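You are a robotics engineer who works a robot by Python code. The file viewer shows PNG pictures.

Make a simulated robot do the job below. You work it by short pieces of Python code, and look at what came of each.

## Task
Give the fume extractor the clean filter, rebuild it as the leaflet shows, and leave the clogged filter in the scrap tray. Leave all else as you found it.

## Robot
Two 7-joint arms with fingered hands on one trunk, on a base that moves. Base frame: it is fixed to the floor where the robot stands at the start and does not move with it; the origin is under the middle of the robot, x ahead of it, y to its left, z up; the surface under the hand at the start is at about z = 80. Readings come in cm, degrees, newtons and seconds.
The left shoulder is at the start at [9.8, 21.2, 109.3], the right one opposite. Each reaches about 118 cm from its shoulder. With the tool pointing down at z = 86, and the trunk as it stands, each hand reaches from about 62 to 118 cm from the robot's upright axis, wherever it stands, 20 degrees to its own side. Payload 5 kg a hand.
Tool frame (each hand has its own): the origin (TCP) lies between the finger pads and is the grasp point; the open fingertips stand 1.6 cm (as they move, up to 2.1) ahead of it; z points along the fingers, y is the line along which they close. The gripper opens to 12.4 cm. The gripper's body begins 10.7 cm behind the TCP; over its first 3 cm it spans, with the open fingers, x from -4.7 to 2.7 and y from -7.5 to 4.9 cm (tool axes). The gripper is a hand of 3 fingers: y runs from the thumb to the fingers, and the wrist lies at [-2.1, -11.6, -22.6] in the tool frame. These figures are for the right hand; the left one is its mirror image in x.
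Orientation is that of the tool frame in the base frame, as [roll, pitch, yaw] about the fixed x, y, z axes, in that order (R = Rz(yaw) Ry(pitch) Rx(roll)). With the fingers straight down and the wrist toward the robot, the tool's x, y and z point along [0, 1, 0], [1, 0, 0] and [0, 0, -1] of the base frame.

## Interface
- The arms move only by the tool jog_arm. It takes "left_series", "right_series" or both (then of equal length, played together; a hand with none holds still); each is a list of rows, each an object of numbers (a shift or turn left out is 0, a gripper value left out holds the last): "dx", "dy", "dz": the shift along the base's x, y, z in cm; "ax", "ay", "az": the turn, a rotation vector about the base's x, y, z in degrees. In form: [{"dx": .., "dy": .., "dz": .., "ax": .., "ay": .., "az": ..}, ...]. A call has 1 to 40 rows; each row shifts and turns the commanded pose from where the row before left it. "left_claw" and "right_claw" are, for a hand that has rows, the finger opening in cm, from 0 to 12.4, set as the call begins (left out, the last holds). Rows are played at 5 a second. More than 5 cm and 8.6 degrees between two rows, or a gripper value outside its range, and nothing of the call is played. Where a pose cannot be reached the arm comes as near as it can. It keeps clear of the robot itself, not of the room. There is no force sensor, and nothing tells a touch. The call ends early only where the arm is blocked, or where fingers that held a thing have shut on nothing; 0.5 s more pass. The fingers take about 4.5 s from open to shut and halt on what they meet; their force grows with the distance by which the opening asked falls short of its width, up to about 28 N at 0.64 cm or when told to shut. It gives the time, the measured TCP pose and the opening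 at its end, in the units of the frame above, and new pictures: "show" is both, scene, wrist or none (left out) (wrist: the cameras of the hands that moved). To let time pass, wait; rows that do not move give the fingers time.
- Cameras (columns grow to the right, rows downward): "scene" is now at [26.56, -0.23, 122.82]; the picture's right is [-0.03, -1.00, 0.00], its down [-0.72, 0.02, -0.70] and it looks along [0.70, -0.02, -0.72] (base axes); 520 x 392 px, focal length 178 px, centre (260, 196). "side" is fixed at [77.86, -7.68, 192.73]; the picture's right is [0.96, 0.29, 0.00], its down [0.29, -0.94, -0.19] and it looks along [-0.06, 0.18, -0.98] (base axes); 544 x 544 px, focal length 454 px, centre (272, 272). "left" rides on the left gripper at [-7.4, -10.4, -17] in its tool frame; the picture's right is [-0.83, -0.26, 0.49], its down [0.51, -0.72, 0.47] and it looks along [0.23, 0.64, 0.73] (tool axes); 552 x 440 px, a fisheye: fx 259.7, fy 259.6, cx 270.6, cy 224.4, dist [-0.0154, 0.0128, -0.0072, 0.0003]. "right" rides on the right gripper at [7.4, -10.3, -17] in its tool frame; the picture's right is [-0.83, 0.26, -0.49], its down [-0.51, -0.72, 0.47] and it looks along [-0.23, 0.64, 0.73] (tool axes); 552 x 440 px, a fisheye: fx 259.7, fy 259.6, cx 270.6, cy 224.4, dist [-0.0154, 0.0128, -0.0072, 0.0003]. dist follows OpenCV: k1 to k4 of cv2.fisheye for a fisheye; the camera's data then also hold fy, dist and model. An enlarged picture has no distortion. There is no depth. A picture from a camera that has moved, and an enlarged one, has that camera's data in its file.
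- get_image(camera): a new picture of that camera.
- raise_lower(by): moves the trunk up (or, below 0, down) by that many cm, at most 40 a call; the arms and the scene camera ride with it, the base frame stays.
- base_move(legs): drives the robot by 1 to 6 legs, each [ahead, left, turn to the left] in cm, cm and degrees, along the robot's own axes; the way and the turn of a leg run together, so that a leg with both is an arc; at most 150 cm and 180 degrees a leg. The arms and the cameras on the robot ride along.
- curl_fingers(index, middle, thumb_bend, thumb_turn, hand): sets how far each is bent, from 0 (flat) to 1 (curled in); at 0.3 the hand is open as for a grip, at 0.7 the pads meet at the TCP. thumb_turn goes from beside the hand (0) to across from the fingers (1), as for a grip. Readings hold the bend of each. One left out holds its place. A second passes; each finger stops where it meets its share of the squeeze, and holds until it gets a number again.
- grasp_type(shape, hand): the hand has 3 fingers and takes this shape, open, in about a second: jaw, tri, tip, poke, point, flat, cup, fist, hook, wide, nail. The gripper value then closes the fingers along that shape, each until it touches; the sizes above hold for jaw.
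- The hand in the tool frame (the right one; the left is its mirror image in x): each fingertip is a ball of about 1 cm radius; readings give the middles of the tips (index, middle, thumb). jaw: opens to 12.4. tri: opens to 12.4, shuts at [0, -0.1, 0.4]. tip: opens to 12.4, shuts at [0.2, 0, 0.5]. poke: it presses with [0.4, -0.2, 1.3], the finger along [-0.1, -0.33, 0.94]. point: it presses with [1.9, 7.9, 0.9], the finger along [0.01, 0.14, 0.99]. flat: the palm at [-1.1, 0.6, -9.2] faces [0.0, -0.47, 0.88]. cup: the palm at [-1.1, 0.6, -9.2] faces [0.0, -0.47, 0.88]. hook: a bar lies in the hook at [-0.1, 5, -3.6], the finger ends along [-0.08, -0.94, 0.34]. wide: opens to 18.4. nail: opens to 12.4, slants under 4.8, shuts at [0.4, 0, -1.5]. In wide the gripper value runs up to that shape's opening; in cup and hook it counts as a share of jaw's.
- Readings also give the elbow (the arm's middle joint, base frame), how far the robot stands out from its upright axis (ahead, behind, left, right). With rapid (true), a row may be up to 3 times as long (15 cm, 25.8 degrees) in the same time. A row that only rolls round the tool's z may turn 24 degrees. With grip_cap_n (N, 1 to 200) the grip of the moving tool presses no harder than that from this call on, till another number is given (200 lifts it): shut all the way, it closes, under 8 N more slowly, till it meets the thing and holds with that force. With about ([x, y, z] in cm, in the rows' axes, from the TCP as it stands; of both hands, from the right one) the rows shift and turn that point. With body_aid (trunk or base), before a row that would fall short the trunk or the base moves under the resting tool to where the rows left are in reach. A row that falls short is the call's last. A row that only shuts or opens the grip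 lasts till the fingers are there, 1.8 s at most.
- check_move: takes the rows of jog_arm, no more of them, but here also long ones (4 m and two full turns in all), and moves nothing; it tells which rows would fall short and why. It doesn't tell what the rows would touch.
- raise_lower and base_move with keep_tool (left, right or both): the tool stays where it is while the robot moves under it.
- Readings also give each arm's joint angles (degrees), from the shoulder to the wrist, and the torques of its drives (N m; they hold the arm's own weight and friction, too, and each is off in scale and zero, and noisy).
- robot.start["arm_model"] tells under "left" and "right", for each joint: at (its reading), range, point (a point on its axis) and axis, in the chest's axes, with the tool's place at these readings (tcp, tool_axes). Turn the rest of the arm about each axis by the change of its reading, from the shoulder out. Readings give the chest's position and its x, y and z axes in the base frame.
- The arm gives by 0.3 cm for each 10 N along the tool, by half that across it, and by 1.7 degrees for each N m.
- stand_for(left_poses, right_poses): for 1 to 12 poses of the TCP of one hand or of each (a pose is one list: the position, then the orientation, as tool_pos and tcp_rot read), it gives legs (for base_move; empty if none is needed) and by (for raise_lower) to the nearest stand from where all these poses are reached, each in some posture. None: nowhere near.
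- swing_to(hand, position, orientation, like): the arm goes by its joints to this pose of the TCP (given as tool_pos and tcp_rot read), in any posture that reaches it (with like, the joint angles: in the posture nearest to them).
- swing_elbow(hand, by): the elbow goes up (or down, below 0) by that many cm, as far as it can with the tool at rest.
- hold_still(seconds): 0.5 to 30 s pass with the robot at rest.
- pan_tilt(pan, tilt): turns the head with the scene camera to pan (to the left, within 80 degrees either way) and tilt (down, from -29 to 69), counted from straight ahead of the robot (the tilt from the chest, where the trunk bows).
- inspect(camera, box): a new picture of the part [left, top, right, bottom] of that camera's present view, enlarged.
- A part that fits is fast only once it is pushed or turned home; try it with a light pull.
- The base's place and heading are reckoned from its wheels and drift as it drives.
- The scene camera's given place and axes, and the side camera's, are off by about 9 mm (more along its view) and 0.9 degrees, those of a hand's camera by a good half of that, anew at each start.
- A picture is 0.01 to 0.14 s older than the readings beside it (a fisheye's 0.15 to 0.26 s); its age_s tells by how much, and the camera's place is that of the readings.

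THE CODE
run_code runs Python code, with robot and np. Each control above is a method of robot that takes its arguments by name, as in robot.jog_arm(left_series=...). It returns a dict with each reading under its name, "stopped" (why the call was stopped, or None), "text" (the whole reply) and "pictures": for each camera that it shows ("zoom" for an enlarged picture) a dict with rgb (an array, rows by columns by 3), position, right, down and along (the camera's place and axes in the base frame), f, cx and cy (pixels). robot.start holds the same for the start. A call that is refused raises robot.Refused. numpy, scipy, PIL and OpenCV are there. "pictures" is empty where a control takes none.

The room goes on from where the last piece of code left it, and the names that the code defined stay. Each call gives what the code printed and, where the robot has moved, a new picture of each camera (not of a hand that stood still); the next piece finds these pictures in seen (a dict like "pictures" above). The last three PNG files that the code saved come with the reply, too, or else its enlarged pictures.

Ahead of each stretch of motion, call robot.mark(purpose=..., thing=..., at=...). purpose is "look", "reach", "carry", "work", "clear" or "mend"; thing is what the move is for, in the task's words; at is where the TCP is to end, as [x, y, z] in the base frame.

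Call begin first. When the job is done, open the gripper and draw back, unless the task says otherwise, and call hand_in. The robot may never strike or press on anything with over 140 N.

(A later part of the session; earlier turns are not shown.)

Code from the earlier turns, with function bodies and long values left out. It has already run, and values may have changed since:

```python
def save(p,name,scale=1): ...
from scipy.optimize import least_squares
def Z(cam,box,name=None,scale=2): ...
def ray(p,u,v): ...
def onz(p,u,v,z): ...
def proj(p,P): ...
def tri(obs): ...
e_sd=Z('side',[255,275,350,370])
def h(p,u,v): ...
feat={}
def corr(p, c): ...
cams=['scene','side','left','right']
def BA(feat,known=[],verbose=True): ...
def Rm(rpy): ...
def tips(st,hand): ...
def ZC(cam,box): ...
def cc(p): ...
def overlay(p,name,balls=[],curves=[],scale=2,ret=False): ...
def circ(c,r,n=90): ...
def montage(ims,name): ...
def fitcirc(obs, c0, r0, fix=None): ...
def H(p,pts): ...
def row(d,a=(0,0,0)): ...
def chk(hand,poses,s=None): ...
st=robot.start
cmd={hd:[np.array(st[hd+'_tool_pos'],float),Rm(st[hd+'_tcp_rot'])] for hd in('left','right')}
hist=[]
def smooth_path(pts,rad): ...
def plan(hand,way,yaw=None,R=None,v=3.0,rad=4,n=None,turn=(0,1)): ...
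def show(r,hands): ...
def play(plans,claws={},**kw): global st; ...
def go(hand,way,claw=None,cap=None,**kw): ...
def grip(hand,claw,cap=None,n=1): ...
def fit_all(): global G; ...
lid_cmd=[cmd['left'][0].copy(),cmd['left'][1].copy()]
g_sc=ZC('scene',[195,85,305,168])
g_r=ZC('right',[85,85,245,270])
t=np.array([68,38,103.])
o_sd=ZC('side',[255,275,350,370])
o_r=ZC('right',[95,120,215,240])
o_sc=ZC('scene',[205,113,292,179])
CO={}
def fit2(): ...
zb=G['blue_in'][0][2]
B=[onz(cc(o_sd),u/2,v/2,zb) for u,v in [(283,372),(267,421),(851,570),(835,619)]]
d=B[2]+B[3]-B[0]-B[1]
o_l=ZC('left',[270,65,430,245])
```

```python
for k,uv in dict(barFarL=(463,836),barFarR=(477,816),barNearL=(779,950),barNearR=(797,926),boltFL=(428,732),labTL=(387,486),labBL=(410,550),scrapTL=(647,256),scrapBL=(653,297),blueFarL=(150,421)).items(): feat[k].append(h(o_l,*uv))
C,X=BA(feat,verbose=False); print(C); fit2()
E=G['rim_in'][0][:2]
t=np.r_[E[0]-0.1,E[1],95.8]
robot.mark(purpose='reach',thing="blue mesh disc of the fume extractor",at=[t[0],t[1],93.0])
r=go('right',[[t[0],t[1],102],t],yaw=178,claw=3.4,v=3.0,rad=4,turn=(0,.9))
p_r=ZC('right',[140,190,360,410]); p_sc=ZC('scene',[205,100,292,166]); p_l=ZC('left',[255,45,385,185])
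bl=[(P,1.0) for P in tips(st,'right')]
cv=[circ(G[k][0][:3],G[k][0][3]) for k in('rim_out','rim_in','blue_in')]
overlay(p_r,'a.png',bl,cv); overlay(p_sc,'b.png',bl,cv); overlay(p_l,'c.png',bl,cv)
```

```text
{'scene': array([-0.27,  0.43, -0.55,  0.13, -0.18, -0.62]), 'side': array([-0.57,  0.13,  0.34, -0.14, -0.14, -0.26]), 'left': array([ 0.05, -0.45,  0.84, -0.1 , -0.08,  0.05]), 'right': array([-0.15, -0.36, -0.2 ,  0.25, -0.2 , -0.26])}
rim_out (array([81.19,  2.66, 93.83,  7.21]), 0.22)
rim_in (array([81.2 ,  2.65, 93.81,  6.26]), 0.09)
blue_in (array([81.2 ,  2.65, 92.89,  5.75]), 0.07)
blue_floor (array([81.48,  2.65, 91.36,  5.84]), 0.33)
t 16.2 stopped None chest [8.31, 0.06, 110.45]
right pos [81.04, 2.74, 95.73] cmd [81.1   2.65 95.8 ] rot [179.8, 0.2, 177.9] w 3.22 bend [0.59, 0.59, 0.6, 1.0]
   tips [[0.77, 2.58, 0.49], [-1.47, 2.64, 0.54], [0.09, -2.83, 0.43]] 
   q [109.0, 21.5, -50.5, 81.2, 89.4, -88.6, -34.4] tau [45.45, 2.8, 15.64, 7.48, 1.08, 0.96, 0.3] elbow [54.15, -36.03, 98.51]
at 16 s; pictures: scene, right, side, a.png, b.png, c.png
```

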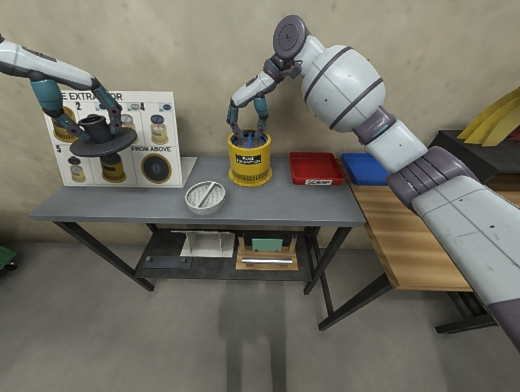

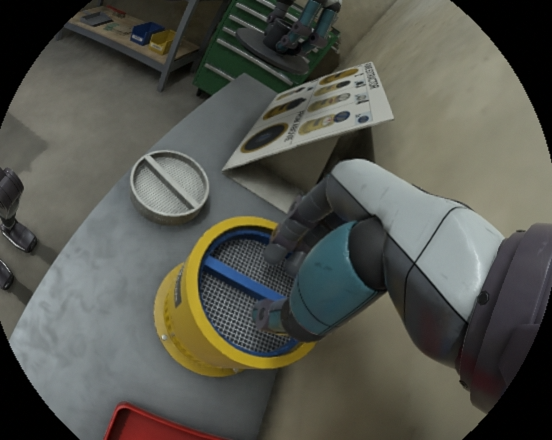

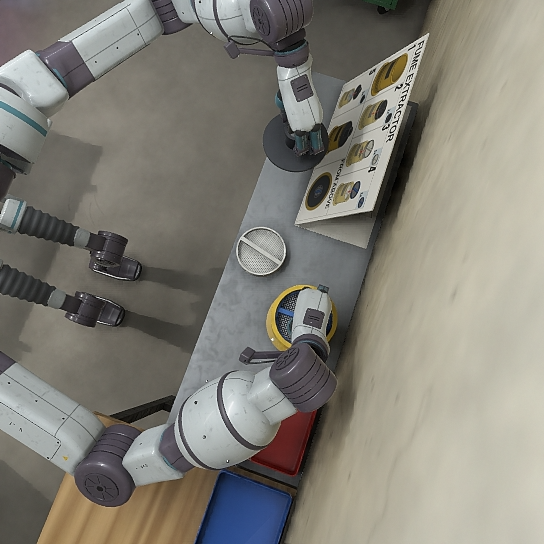

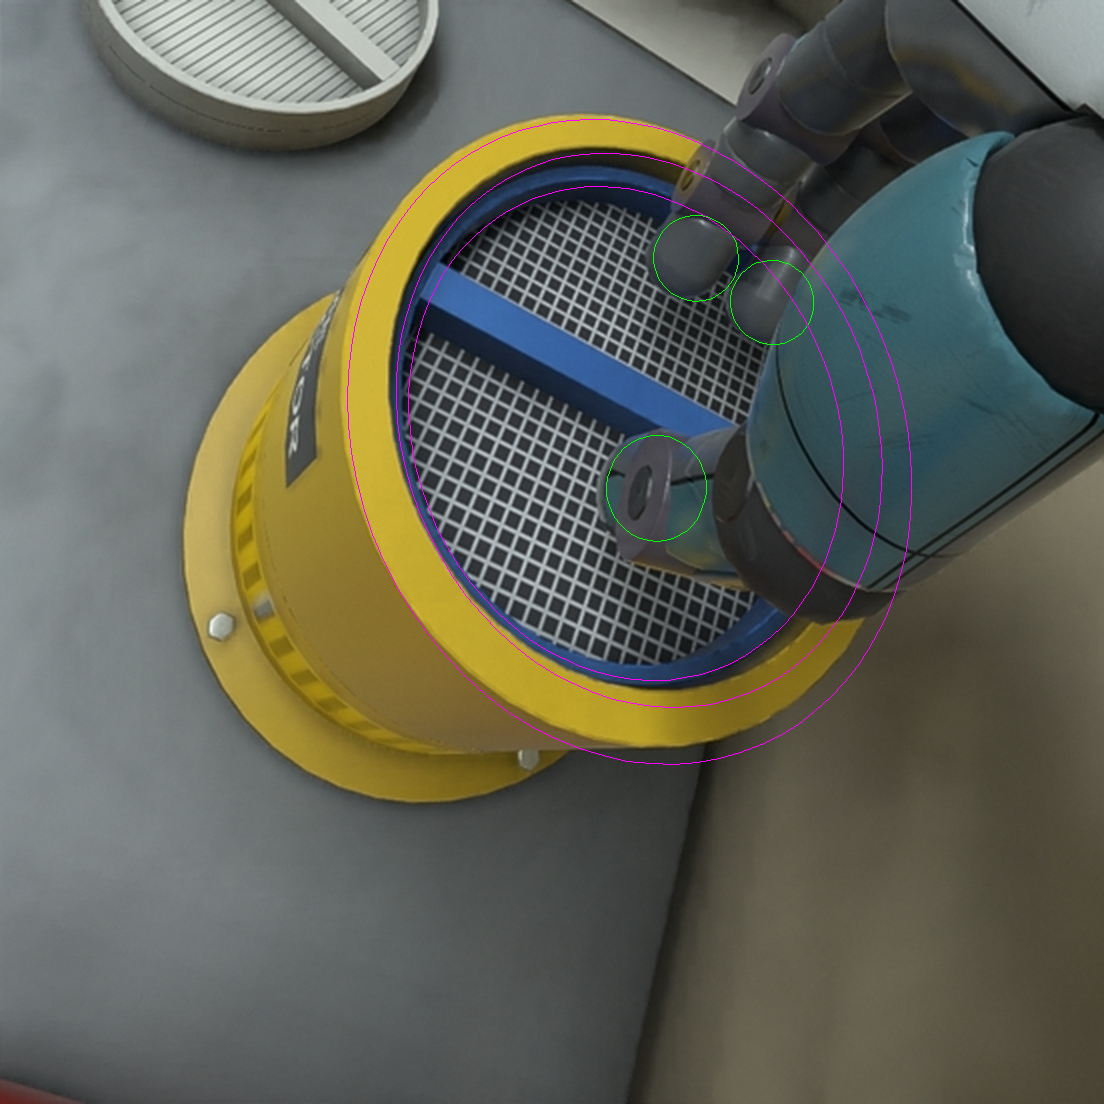

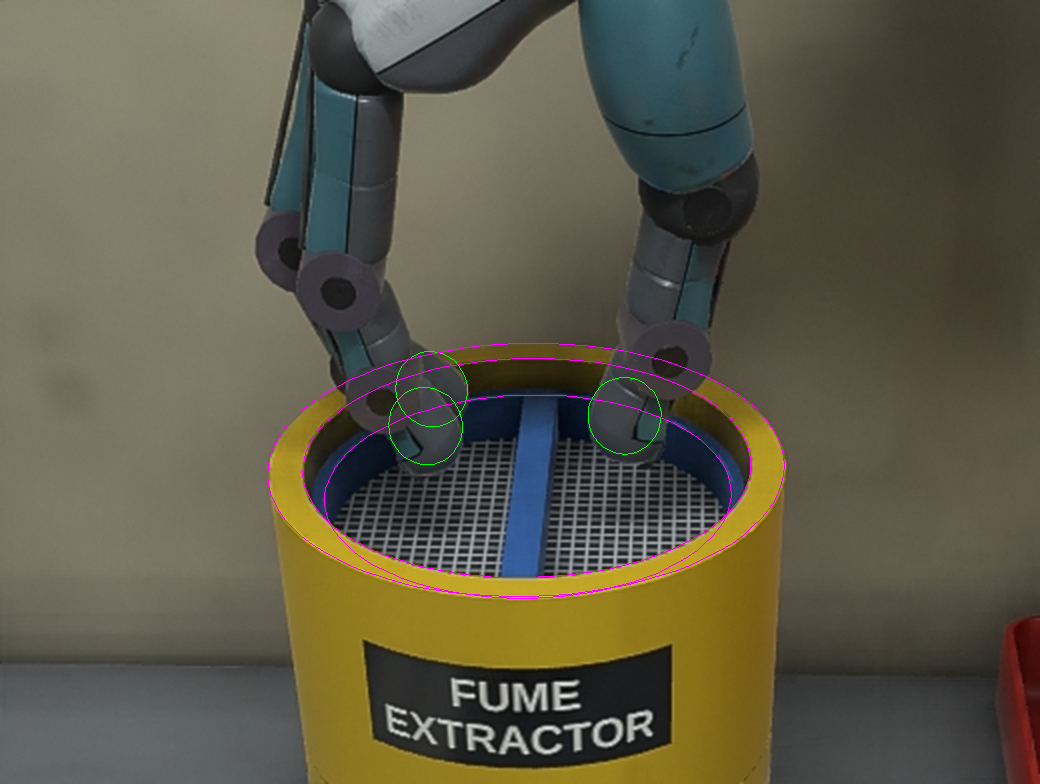

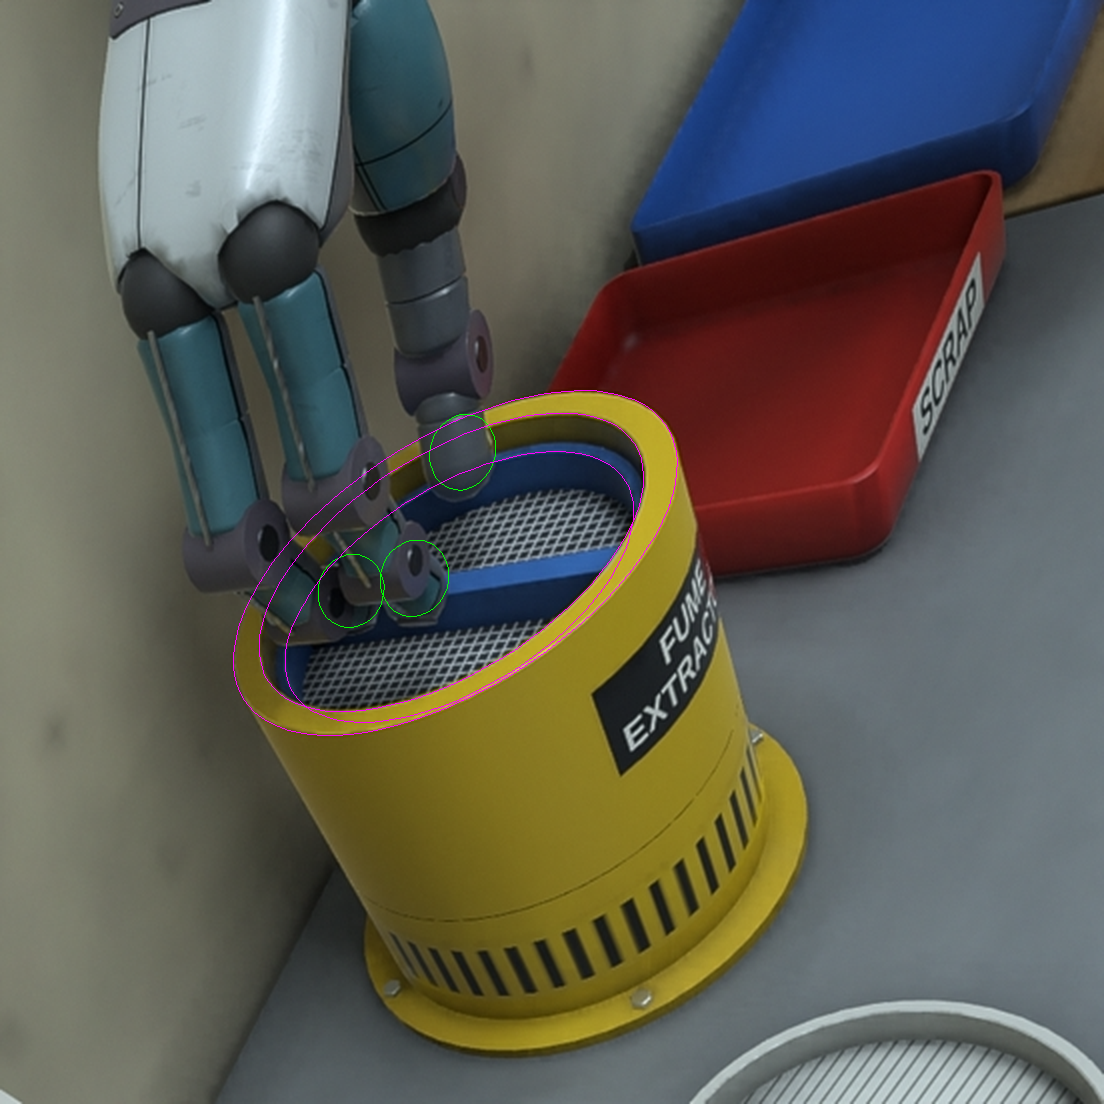

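```python
for k,uv in dict(boltFR=(220,626),labTR=(316,456),barFarL=(401,67),barFarR=(383,81)).items(): feat[k].append(h(p_r,*uv))
feat['boltBR']=[h(p_r,528,759),h(e_sd,657,897)]
feat['blueNearL']=[h(p_r,439,261),h(o_sd,283,372)]
feat['blueNearR']=[h(p_r,418,296),h(o_sd,267,421)]
def BA2(feat,known=[],verbose=True):
    names=list(feat)
    key=lambda p:(p['cam'],)+tuple(np.round(p['position'],2))
    keys=sorted({key(o[0]) for n in names for o in feat[n] if o[0]['cam']!='side'}|{key(k[1][0]) for k in known if k[1][0]['cam']!='side'})
    X0=np.array([tri(feat[n])[0] for n in names]); nx=X0.size
    def res(x):
        C={c:x[6*i:6*i+6] for i,c in enumerate(cams)}; X=x[24:24+nx].reshape(-1,3); N=dict(zip(keys,x[24+nx:].reshape(-1,6))); out=[]
        cache={}
        def Q(p):
            if id(p) not in cache: cache[id(p)]=corr(p,C[p['cam']]+N.get(key(p),0))
            return cache[id(p)]
        for n,P in zip(names,X):
            for p,u,v in feat[n]: out+=list((proj(Q(p),P)[0]-[u,v])/.6)
        for P,(p,u,v),s in known: out+=list((proj(Q(p),P)[0]-[u,v])/s)
        for c in cams:
            s=1 if c in('scene','side') else .6
            out+=list(C[c][:3]/(np.array([.45,.45,.8])*s))+list(C[c][3:]/(.55*s))
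        for k in keys: out+=list(N[k][:3]/.05)+list(N[k][3:]/.08)
        return np.array(out)
    r=least_squares(res,np.r_[np.zeros(24),X0.ravel(),np.zeros(6*len(keys))],loss='soft_l1',f_scale=2.5)
    C={c:r.x[6*i:6*i+6] for i,c in enumerate(cams)}; X=dict(zip(names,r.x[24:24+nx].reshape(-1,3)))
    sd=np.sqrt(np.diag(np.linalg.inv(r.jac.T@r.jac)))
    for c in cams: print(c,C[c])
    if verbose:
        for i,n in enumerate(names): print(n,X[n],sd[24+3*i:27+3*i])
        for k,v in zip(keys,r.x[24+nx:].reshape(-1,6)): print(k[0],v)
    print('rms',np.sqrt(np.mean(r.fun**2)),np.abs(r.fun).max())
    return C,X
C,X=BA2(feat); fit2(); fit_all()
x=G['blue_in'][0]
print('floor',fitcirc(CO['blue_floor'][:10],x[:3],x[3],{0:x[0],1:x[1],3:x[3]}))
cv=[circ(G[k][0][:3],G[k][0][3]) for k in('rim_out','rim_in','blue_in')]+[circ(x[:3]-[0,0,1.3],x[3])]
overlay(p_r,'a.png',bl,cv); overlay(p_sc,'b.png',bl,cv)
```

```text
scene [-0.33  0.48 -0.69  0.09 -0.08 -0.62]
side [-0.75  0.13  0.45 -0.13 -0.14 -0.2 ]
left [ 0.09 -0.46  0.73 -0.1   0.06  0.1 ]
right [-0.17 -0.28 -0.37  0.14 -0.16 -0.26]
boltFR [75.74 -3.21 80.32] [0.07 0.07 0.28]
boltFL [76.16  8.87 80.27] [0.08 0.07 0.27]
spout [80.92  2.64 99.52] [0.08 0.07 0.26]
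labTR [74.92 -1.31 91.74] [0.07 0.06 0.26]
labTL [75.22  6.96 91.69] [0.07 0.06 0.26]
barFarL [72.08 15.45 82.49] [0.07 0.07 0.27]
barFarR [71.81 14.52 82.47] [0.07 0.07 0.27]
barNearL [61.09 18.82 82.49] [0.07 0.07 0.26]
barNearR [60.81 17.87 82.5 ] [0.07 0.07 0.26]
leafIn [72.66 27.14 80.68] [0.09 0.09 0.28]
leafOut [72.31 26.28 80.03] [0.09 0.09 0.28]
scrapTL [ 73.38 -17.25  82.24] [0.09 0.09 0.29]
scrapBL [ 73.35 -17.28  80.09] [0.08 0.09 0.29]
foot [91.52 25.61 79.79] [0.18 0.16 0.34]
labBL [75.16  6.95 88.57] [0.07 0.06 0.26]
blueFarL [86.69  2.89 92.97] [0.09 0.08 0.27]
blueFarR [86.65  1.91 92.99] [0.09 0.08 0.27]
boltBR [85.88 -3.58 80.19] [0.1  0.08 0.33]
blueNearL [75.27  3.3  92.97] [0.07 0.07 0.27]
blueNearR [75.23  2.32 92.89] [0.07 0.07 0.27]
left [ 0.    0.    0.02  0.03 -0.02 -0.05]
left [-0.02  0.02  0.   -0.03 -0.05  0.06]
left [ 0.02 -0.03 -0.01 -0.    0.08  0.  ]
right [-0.01 -0.01  0.02  0.   -0.    0.01]
right [-0.01 -0.   -0.01  0.01 -0.02 -0.  ]
right [ 0.02  0.01 -0.02 -0.    0.02 -0.02]
scene [-0.    0.   -0.    0.01 -0.   -0.01]
scene [ 0.  0.  0. -0.  0.  0.]
rms 0.617809093598692 4.876383352859459
rim_out (array([80.99,  2.62, 93.88,  7.2 ]), 0.21)
rim_in (array([81.  ,  2.6 , 93.86,  6.26]), 0.09)
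blue_in (array([81.  ,  2.61, 92.94,  5.74]), 0.07)
blue_floor (array([81.26,  2.6 , 91.42,  5.84]), 0.33)
lid (array([80.98,  2.62, 94.59,  7.19]), 0.06)
lip (array([80.96,  2.62, 99.49,  2.69]), 0.05)
ftop (array([66.43, 16.63, 82.53,  6.16]), 0.04)
ffloor (array([66.41, 16.61, 81.22,  5.77]), 0.04)
fbot (array([66.43, 16.63, 79.77,  6.16]), 0.09)
flange (array([81.04,  2.6 , 80.11,  8.46]), 0.04)
Traceback (most recent call last):
  File "code20", line 35, in <module>
    x=G['blue_in'][0]
      ~^^^^^^^^^^^
KeyError: 'blue_in'
at 16 s; pictures: none, as the robot has not moved
```

```python
fit2()
x=G['blue_in'][0]
print('floor',fitcirc(CO['blue_floor'][:10],x[:3],x[3],{0:x[0],1:x[1],3:x[3]}))
cv=[circ(G[k][0][:3],G[k][0][3]) for k in('rim_out','rim_in','blue_in')]+[circ(x[:3]-[0,0,1.3],x[3])]
overlay(p_r,'a.png',bl,cv); overlay(p_sc,'b.png',bl,cv); overlay(p_l,'c.png',bl,cv)
print(tips(st,'right'))
print('thumb end',tri([(cc(p_sc),640/2,466/2),(cc(p_l),462/2,501/2)]),'index end',tri([(cc(p_sc),420/2,477/2),(cc(p_l),420/2,628/2)]))
```

```text
rim_out (array([80.99,  2.62, 93.88,  7.2 ]), 0.21)
rim_in (array([81.  ,  2.6 , 93.86,  6.26]), 0.09)
blue_in (array([81.  ,  2.61, 92.94,  5.74]), 0.07)
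blue_floor (array([81.26,  2.6 , 91.42,  5.84]), 0.33)
floor (array([81.  ,  2.61, 91.64,  5.74]), 0.5)
[[80.37  5.35 95.25]
 [82.61  5.33 95.2 ]
 [80.85 -0.08 95.29]]
thumb end (array([81.54, -0.56, 93.42]), [0.04095764625236851, 0.04095764625238575]) index end (array([80.49,  5.58, 93.7 ]), [0.07285107078072424, 0.0728510707807186])
at 16 s; pictures: a.png, b.png, c.png
```

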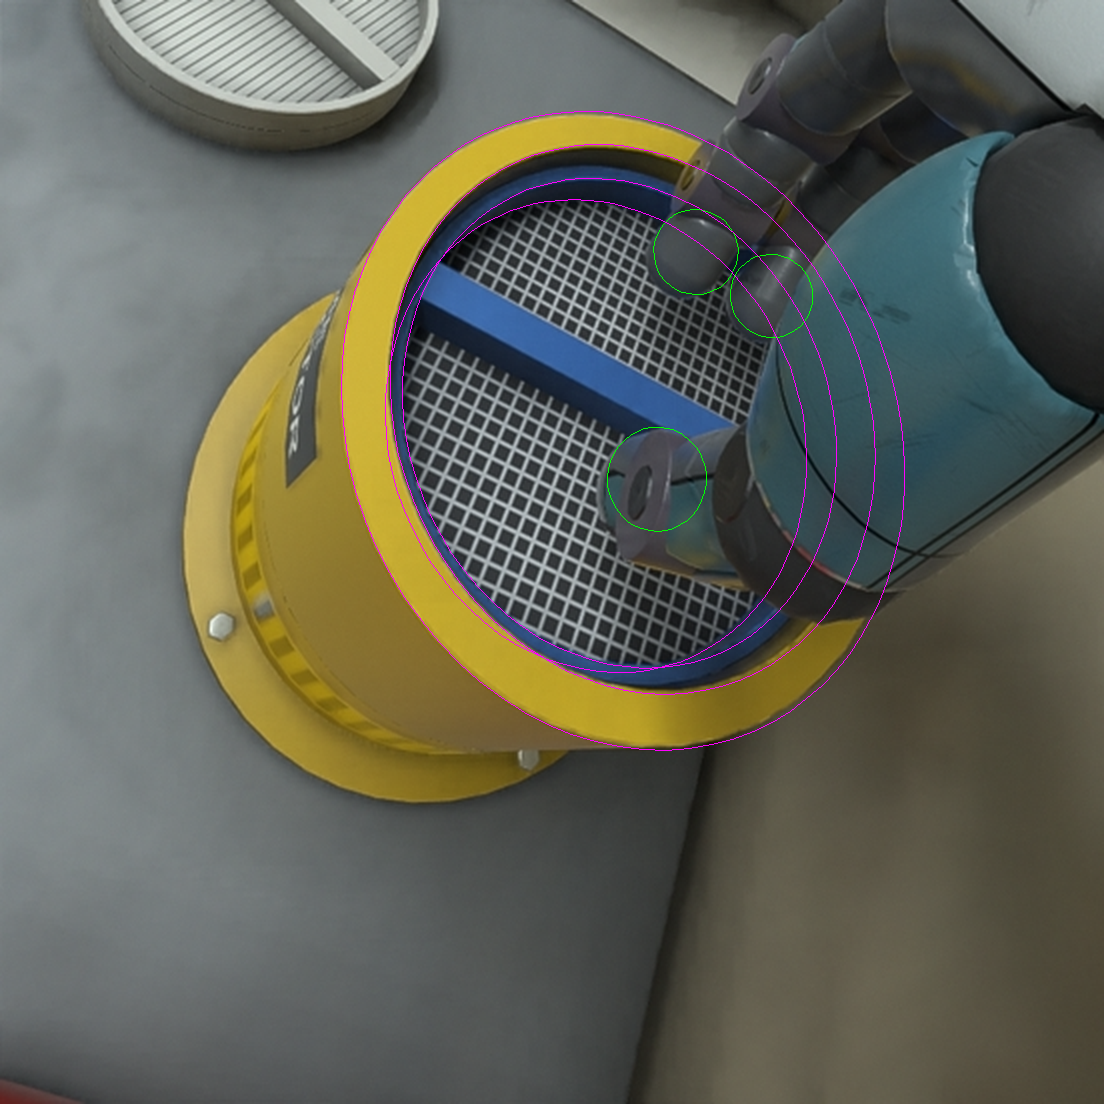

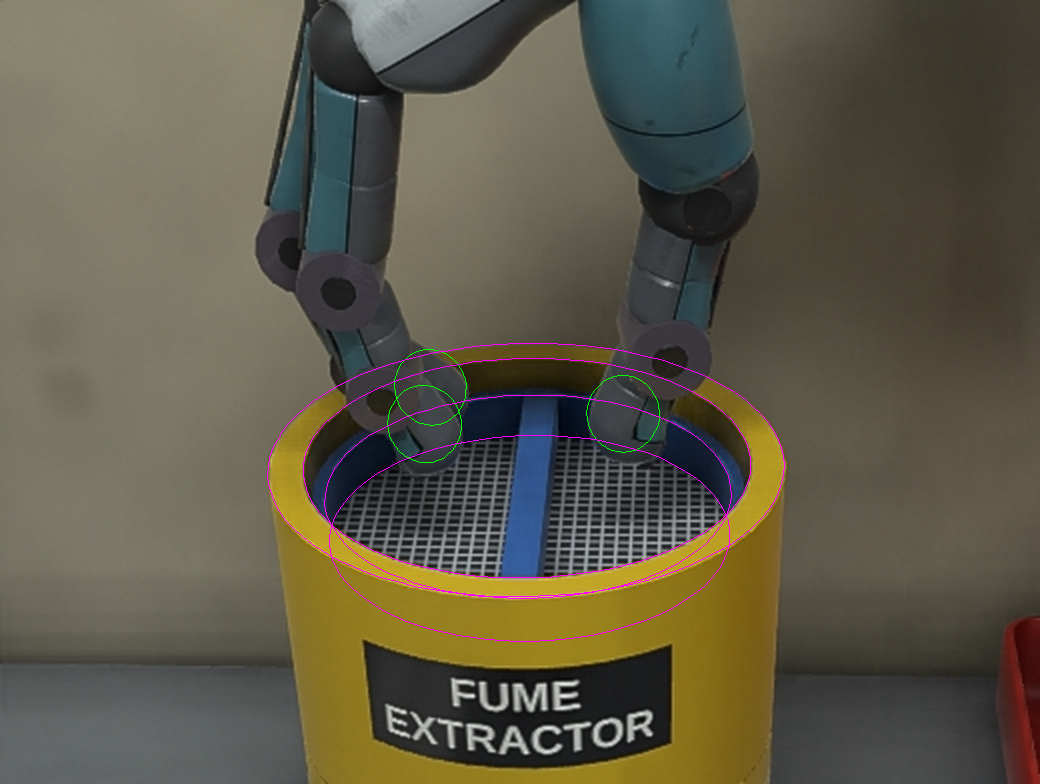

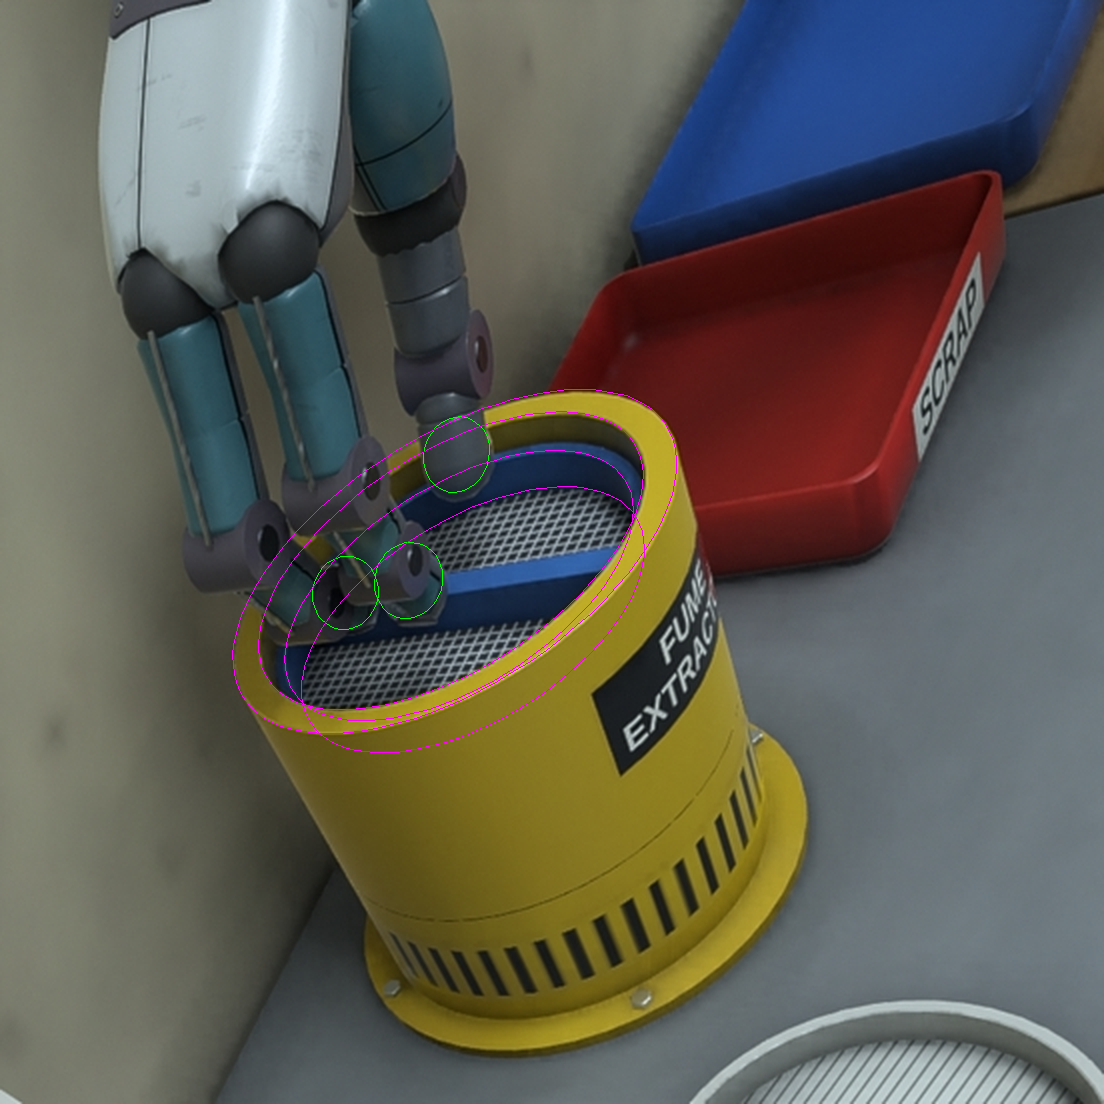

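```python
r=go('right',[[81.02,2.63,93.25]],n=5,claw=2.4)
p_r=ZC('right',[140,190,360,410]); p_sc=ZC('scene',[205,100,292,166]); p_l=ZC('left',[270,55,370,155])
bl=[(P,1.0) for P in tips(st,'right')]
overlay(p_r,'a.png',bl,[]); overlay(p_sc,'b.png',[],[]); overlay(p_l,'c.png',[],[])
```

```text
t 17.5 stopped None chest [8.11, 0.09, 110.55]
right pos [80.97, 2.61, 93.54] cmd [81.02  2.63 93.25] rot [179.9, 0.3, 177.9] w 2.46 bend [0.63, 0.62, 0.62, 1.0]
   tips [[0.78, 2.09, 0.52], [-1.57, 2.13, 0.5], [-0.03, -2.14, 0.3]] 
   q [107.3, 21.9, -50.8, 81.9, 88.4, -87.5, -35.0] tau [39.35, 2.04, 11.28, 6.5, 0.76, 0.08, 0.04] elbow [53.79, -36.35, 96.89]
at 17 s; pictures: scene, right, side, a.png, b.png, c.png
```

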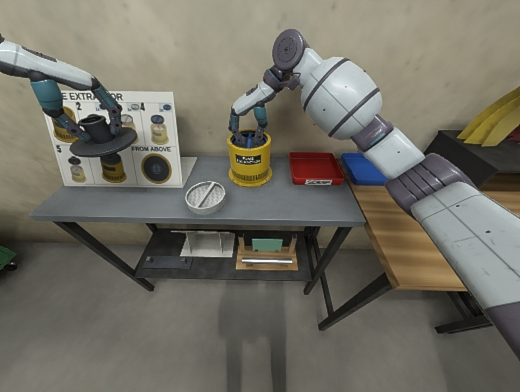

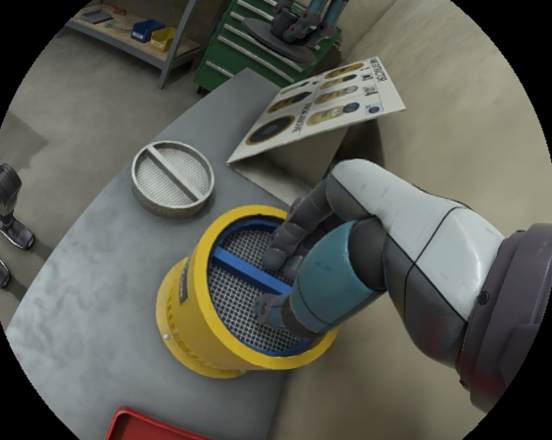

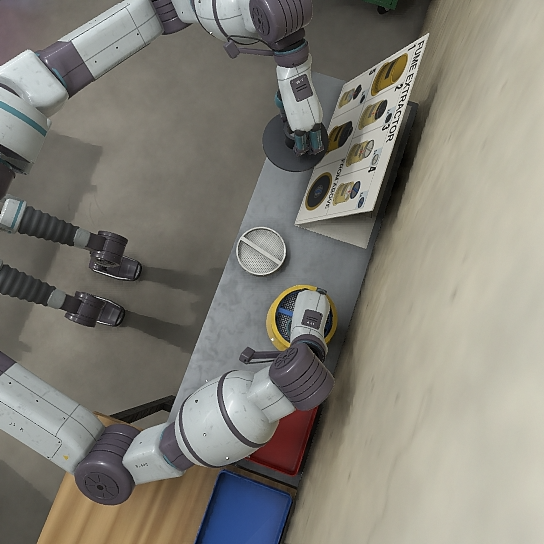

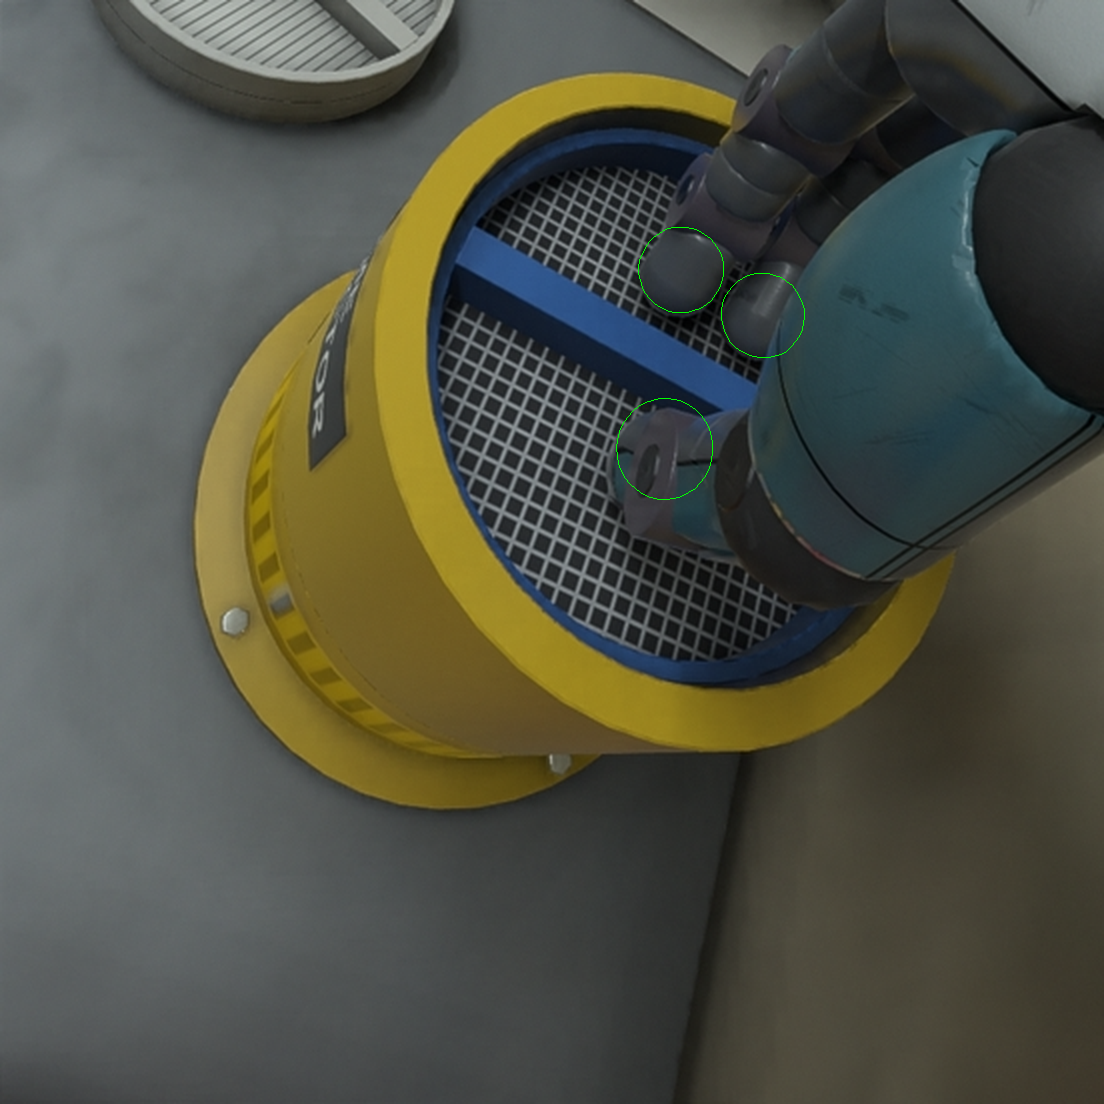

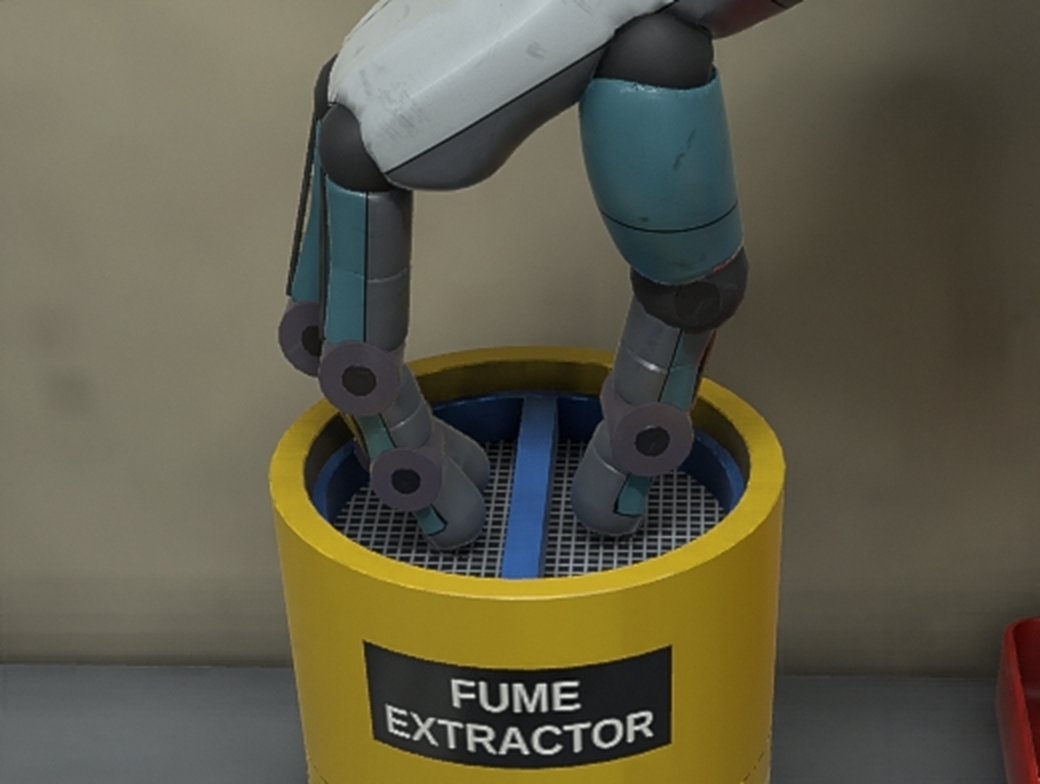

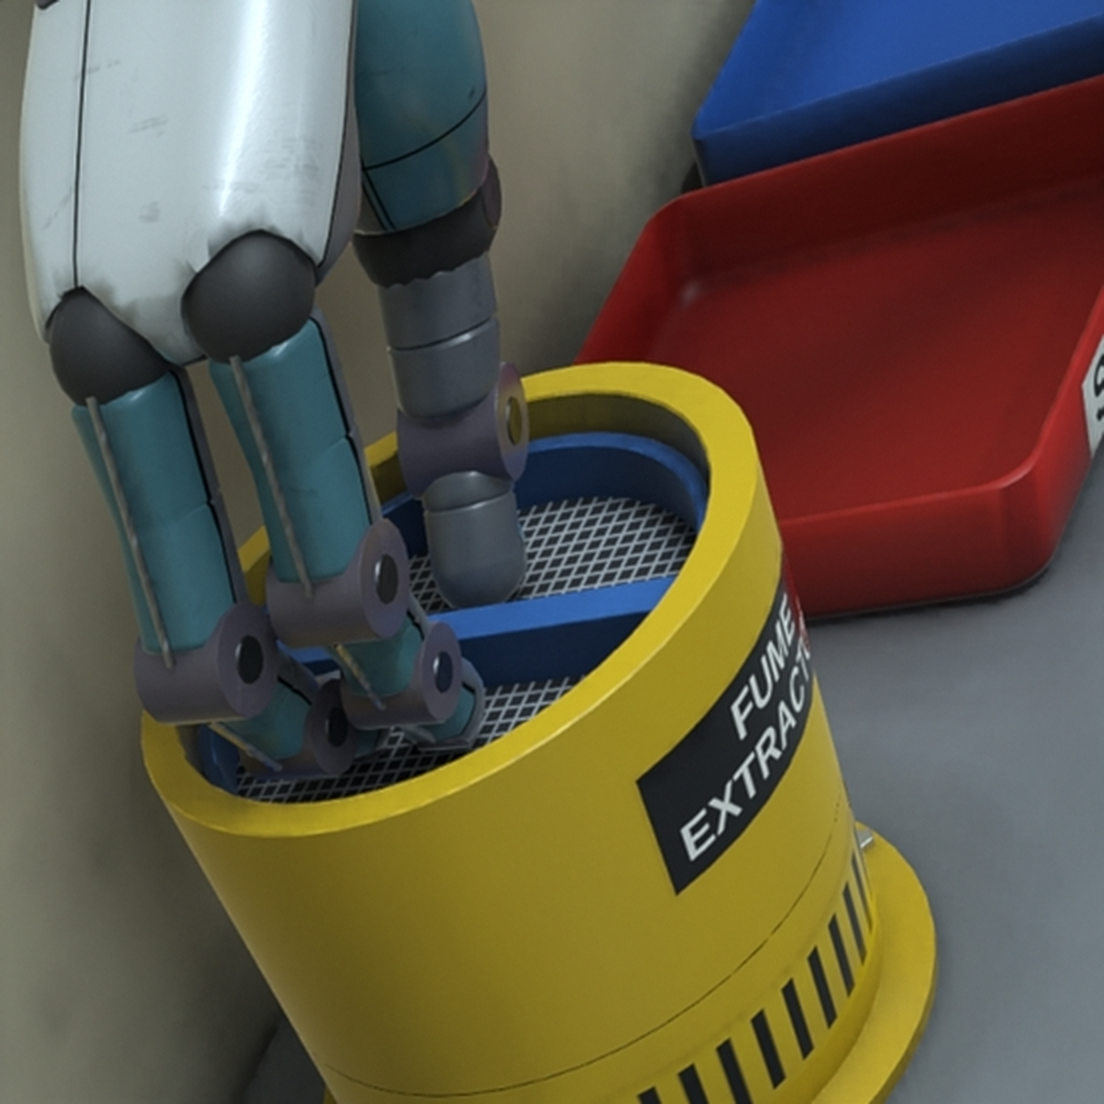

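```python
def close_ease(hand,dz,cap=None):
    end=[cmd[hand][0]+[0,0,dz],cmd[hand][1]]
    k={} if cap is None else dict(grip_cap_n=cap)
    return play({hand:([row([0,0,dz])]+[row([0,0,0])]*5,end)},{hand:0},**k)
r=close_ease('right',0.2)
p_r=ZC('right',[140,190,360,410]); p_sc=ZC('scene',[205,100,292,166]); p_l=ZC('left',[270,55,370,155])
overlay(p_r,'a.png',[],[]); overlay(p_sc,'b.png',[],[]); overlay(p_l,'c.png',[],[])
```

```text
t 19.1 stopped None chest [8.16, 0.07, 110.54]
right pos [80.98, 2.56, 93.56] cmd [81.02  2.63 93.45] rot [-179.8, 0.2, 177.9] w 0.57 bend [0.68, 0.67, 0.7, 1.0]
   tips [[0.89, 1.39, 0.52], [-1.65, 1.48, 0.47], [-0.04, -1.05, 0.39]] 
   q [107.4, 21.9, -50.8, 81.9, 88.4, -87.7, -34.9] tau [41.61, 1.17, 13.44, 7.47, 1.04, 0.99, 0.15] elbow [53.46, -36.58, 97.2]
at 19 s; pictures: scene, right, side, a.png, b.png, c.png
```

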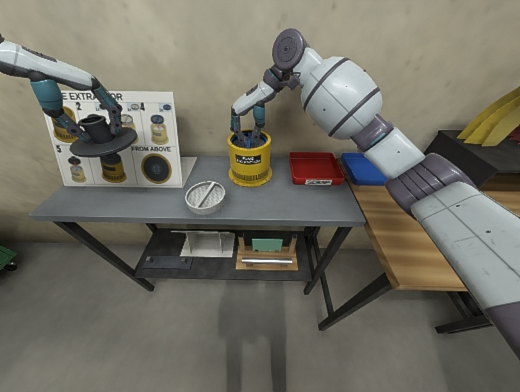

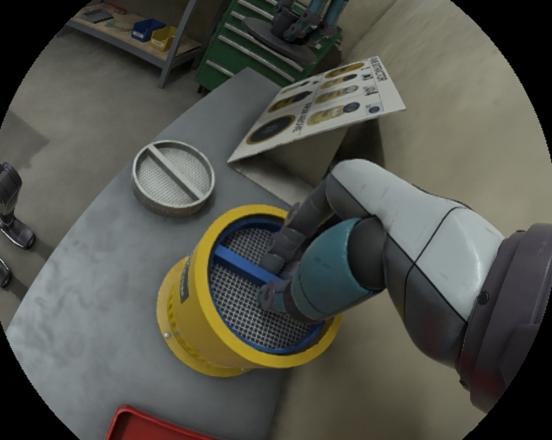

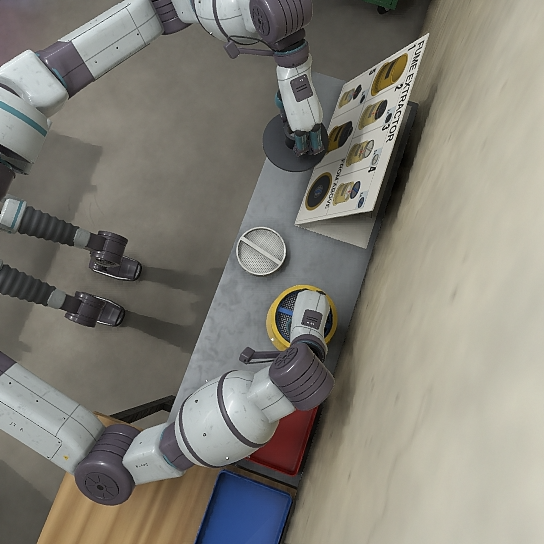

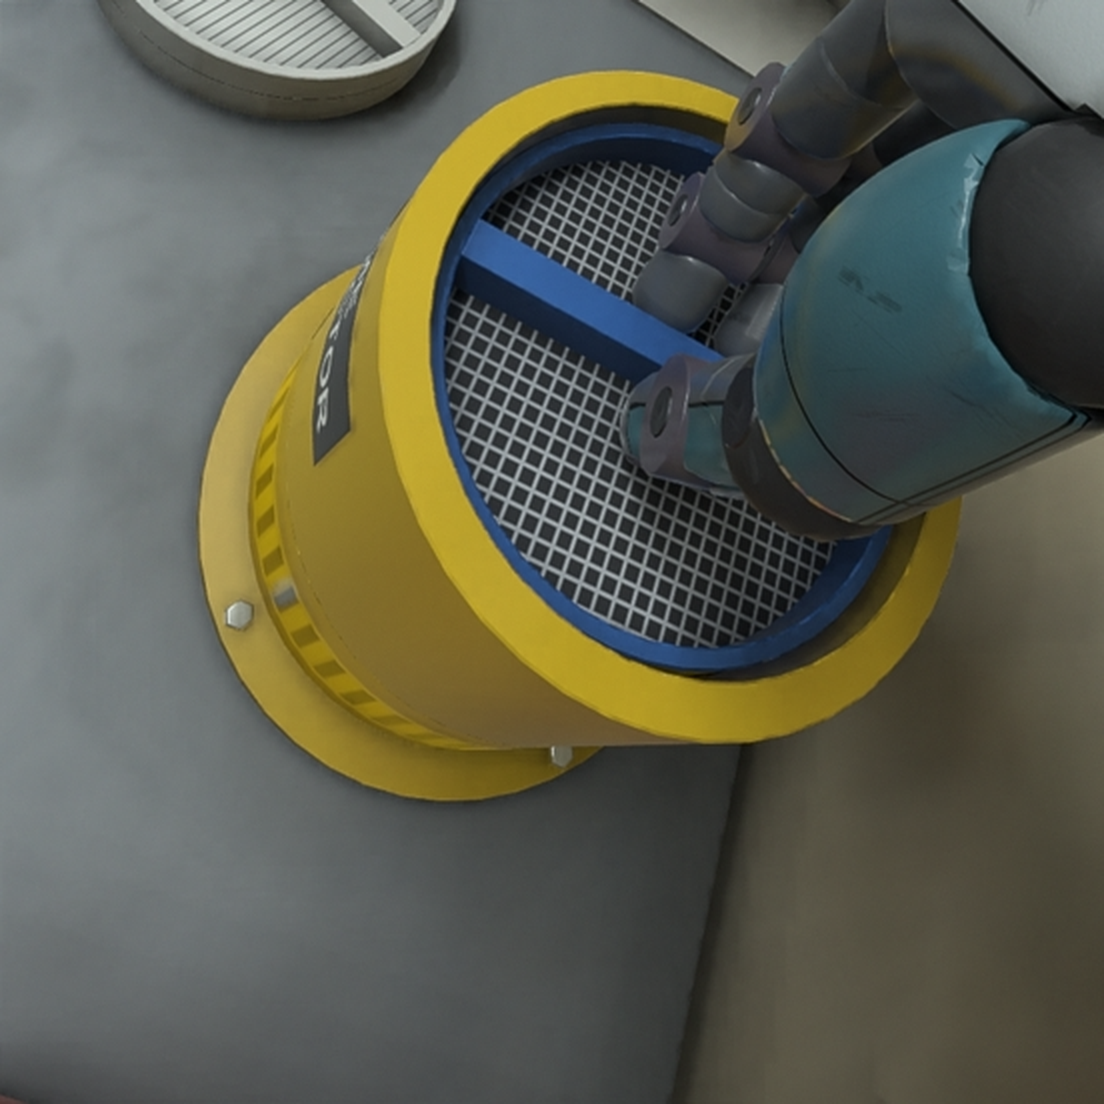

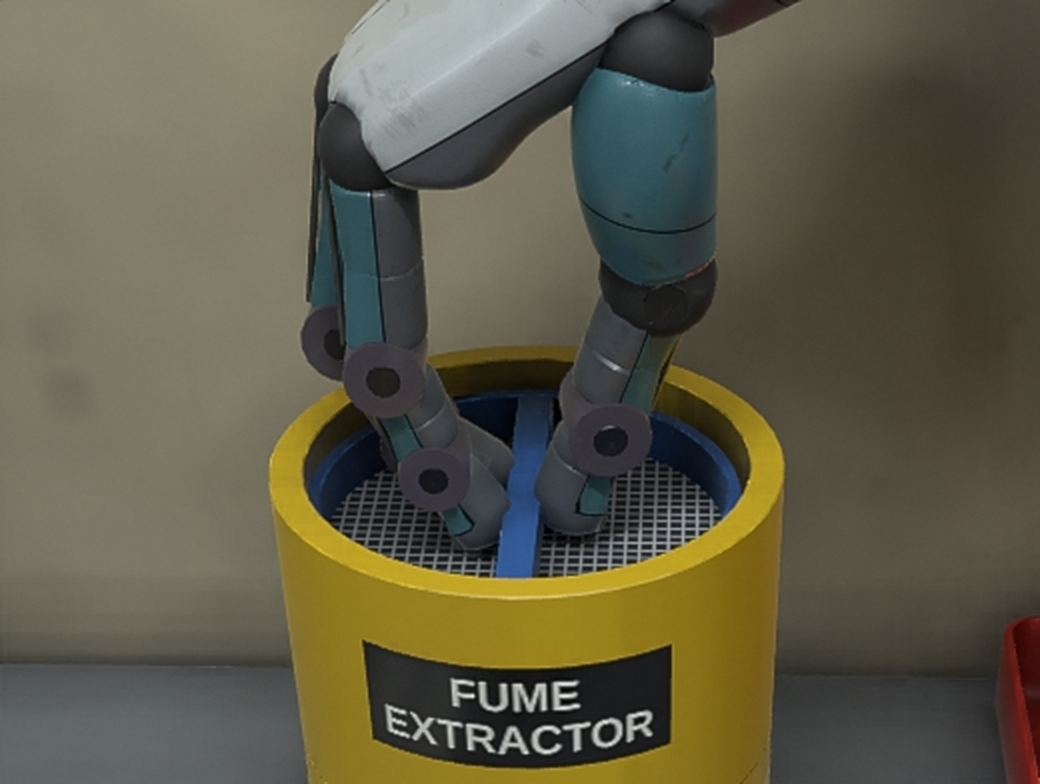

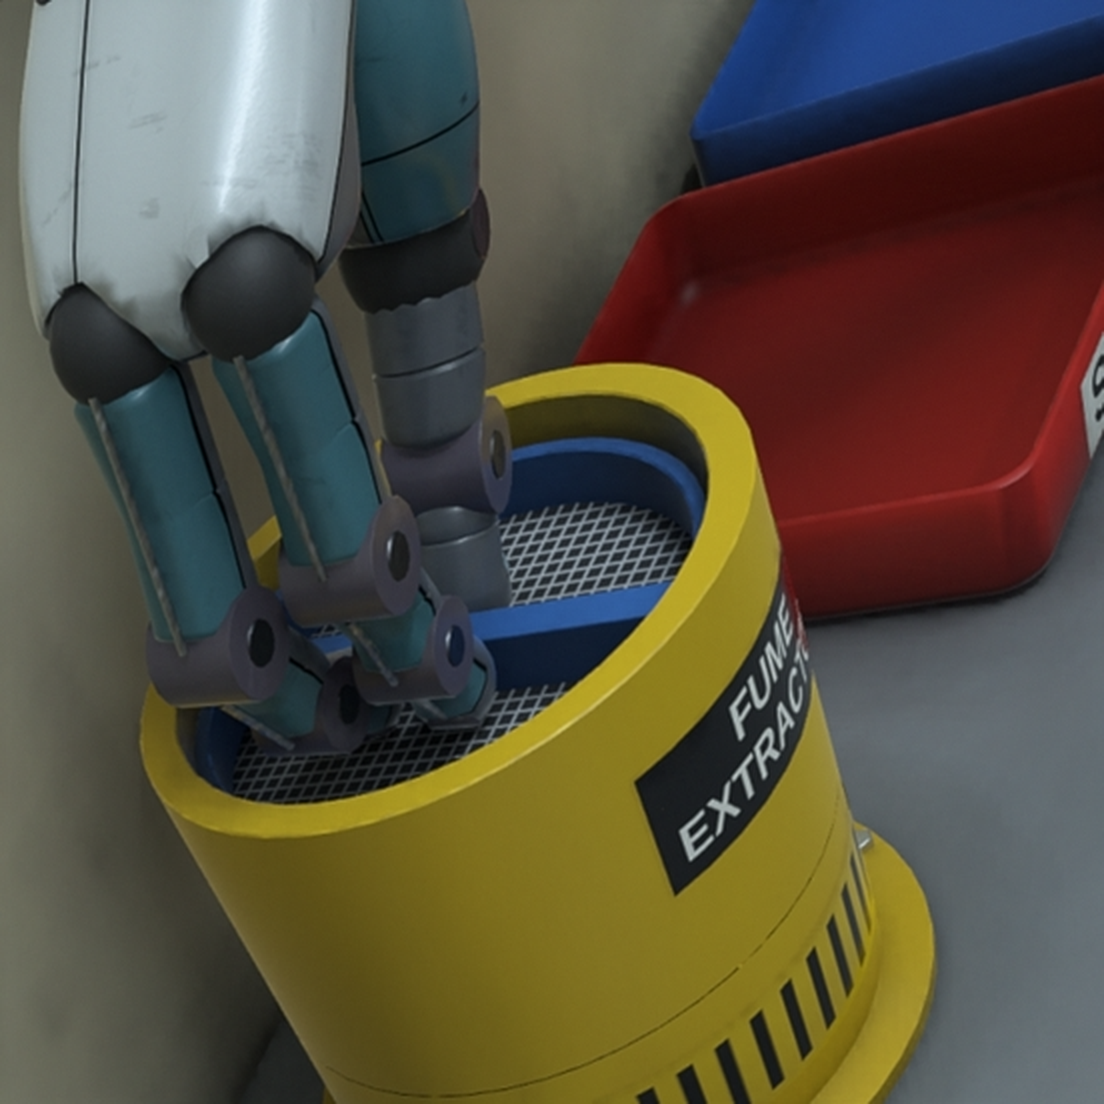

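```python
blue_grip_img=p_r
robot.mark(purpose='carry',thing="blue mesh disc of the fume extractor",at=[66,-6.5,82.2])
r=go('right',[[81.02,2.5,93.9],[81.02,2.5,98.5]],n=8,rad=.3)
p_r=ZC('right',[140,190,360,410]); p_sc=ZC('scene',[205,100,292,166]); p_l=ZC('left',[255,40,365,150])
overlay(p_r,'a.png',[],[]); overlay(p_sc,'b.png',[],[]); overlay(p_l,'c.png',[],[])
```

```text
t 21.0 stopped None chest [8.15, 0.05, 110.52]
right pos [80.99, 2.48, 98.49] cmd [81.02  2.5  98.5 ] rot [179.9, 0.2, 178.0] w 0.49 bend [0.68, 0.67, 0.7, 1.0]
   tips [[0.79, 1.41, 0.52], [-1.48, 1.41, 0.49], [-0.05, -1.0, 0.32]] 
   q [111.1, 21.3, -50.1, 80.6, 90.5, -89.9, -33.6] tau [45.53, 2.02, 14.67, 6.31, 1.13, 0.84, 0.25] elbow [54.42, -35.91, 100.13]
at 21 s; pictures: scene, right, side, a.png, b.png, c.png
```

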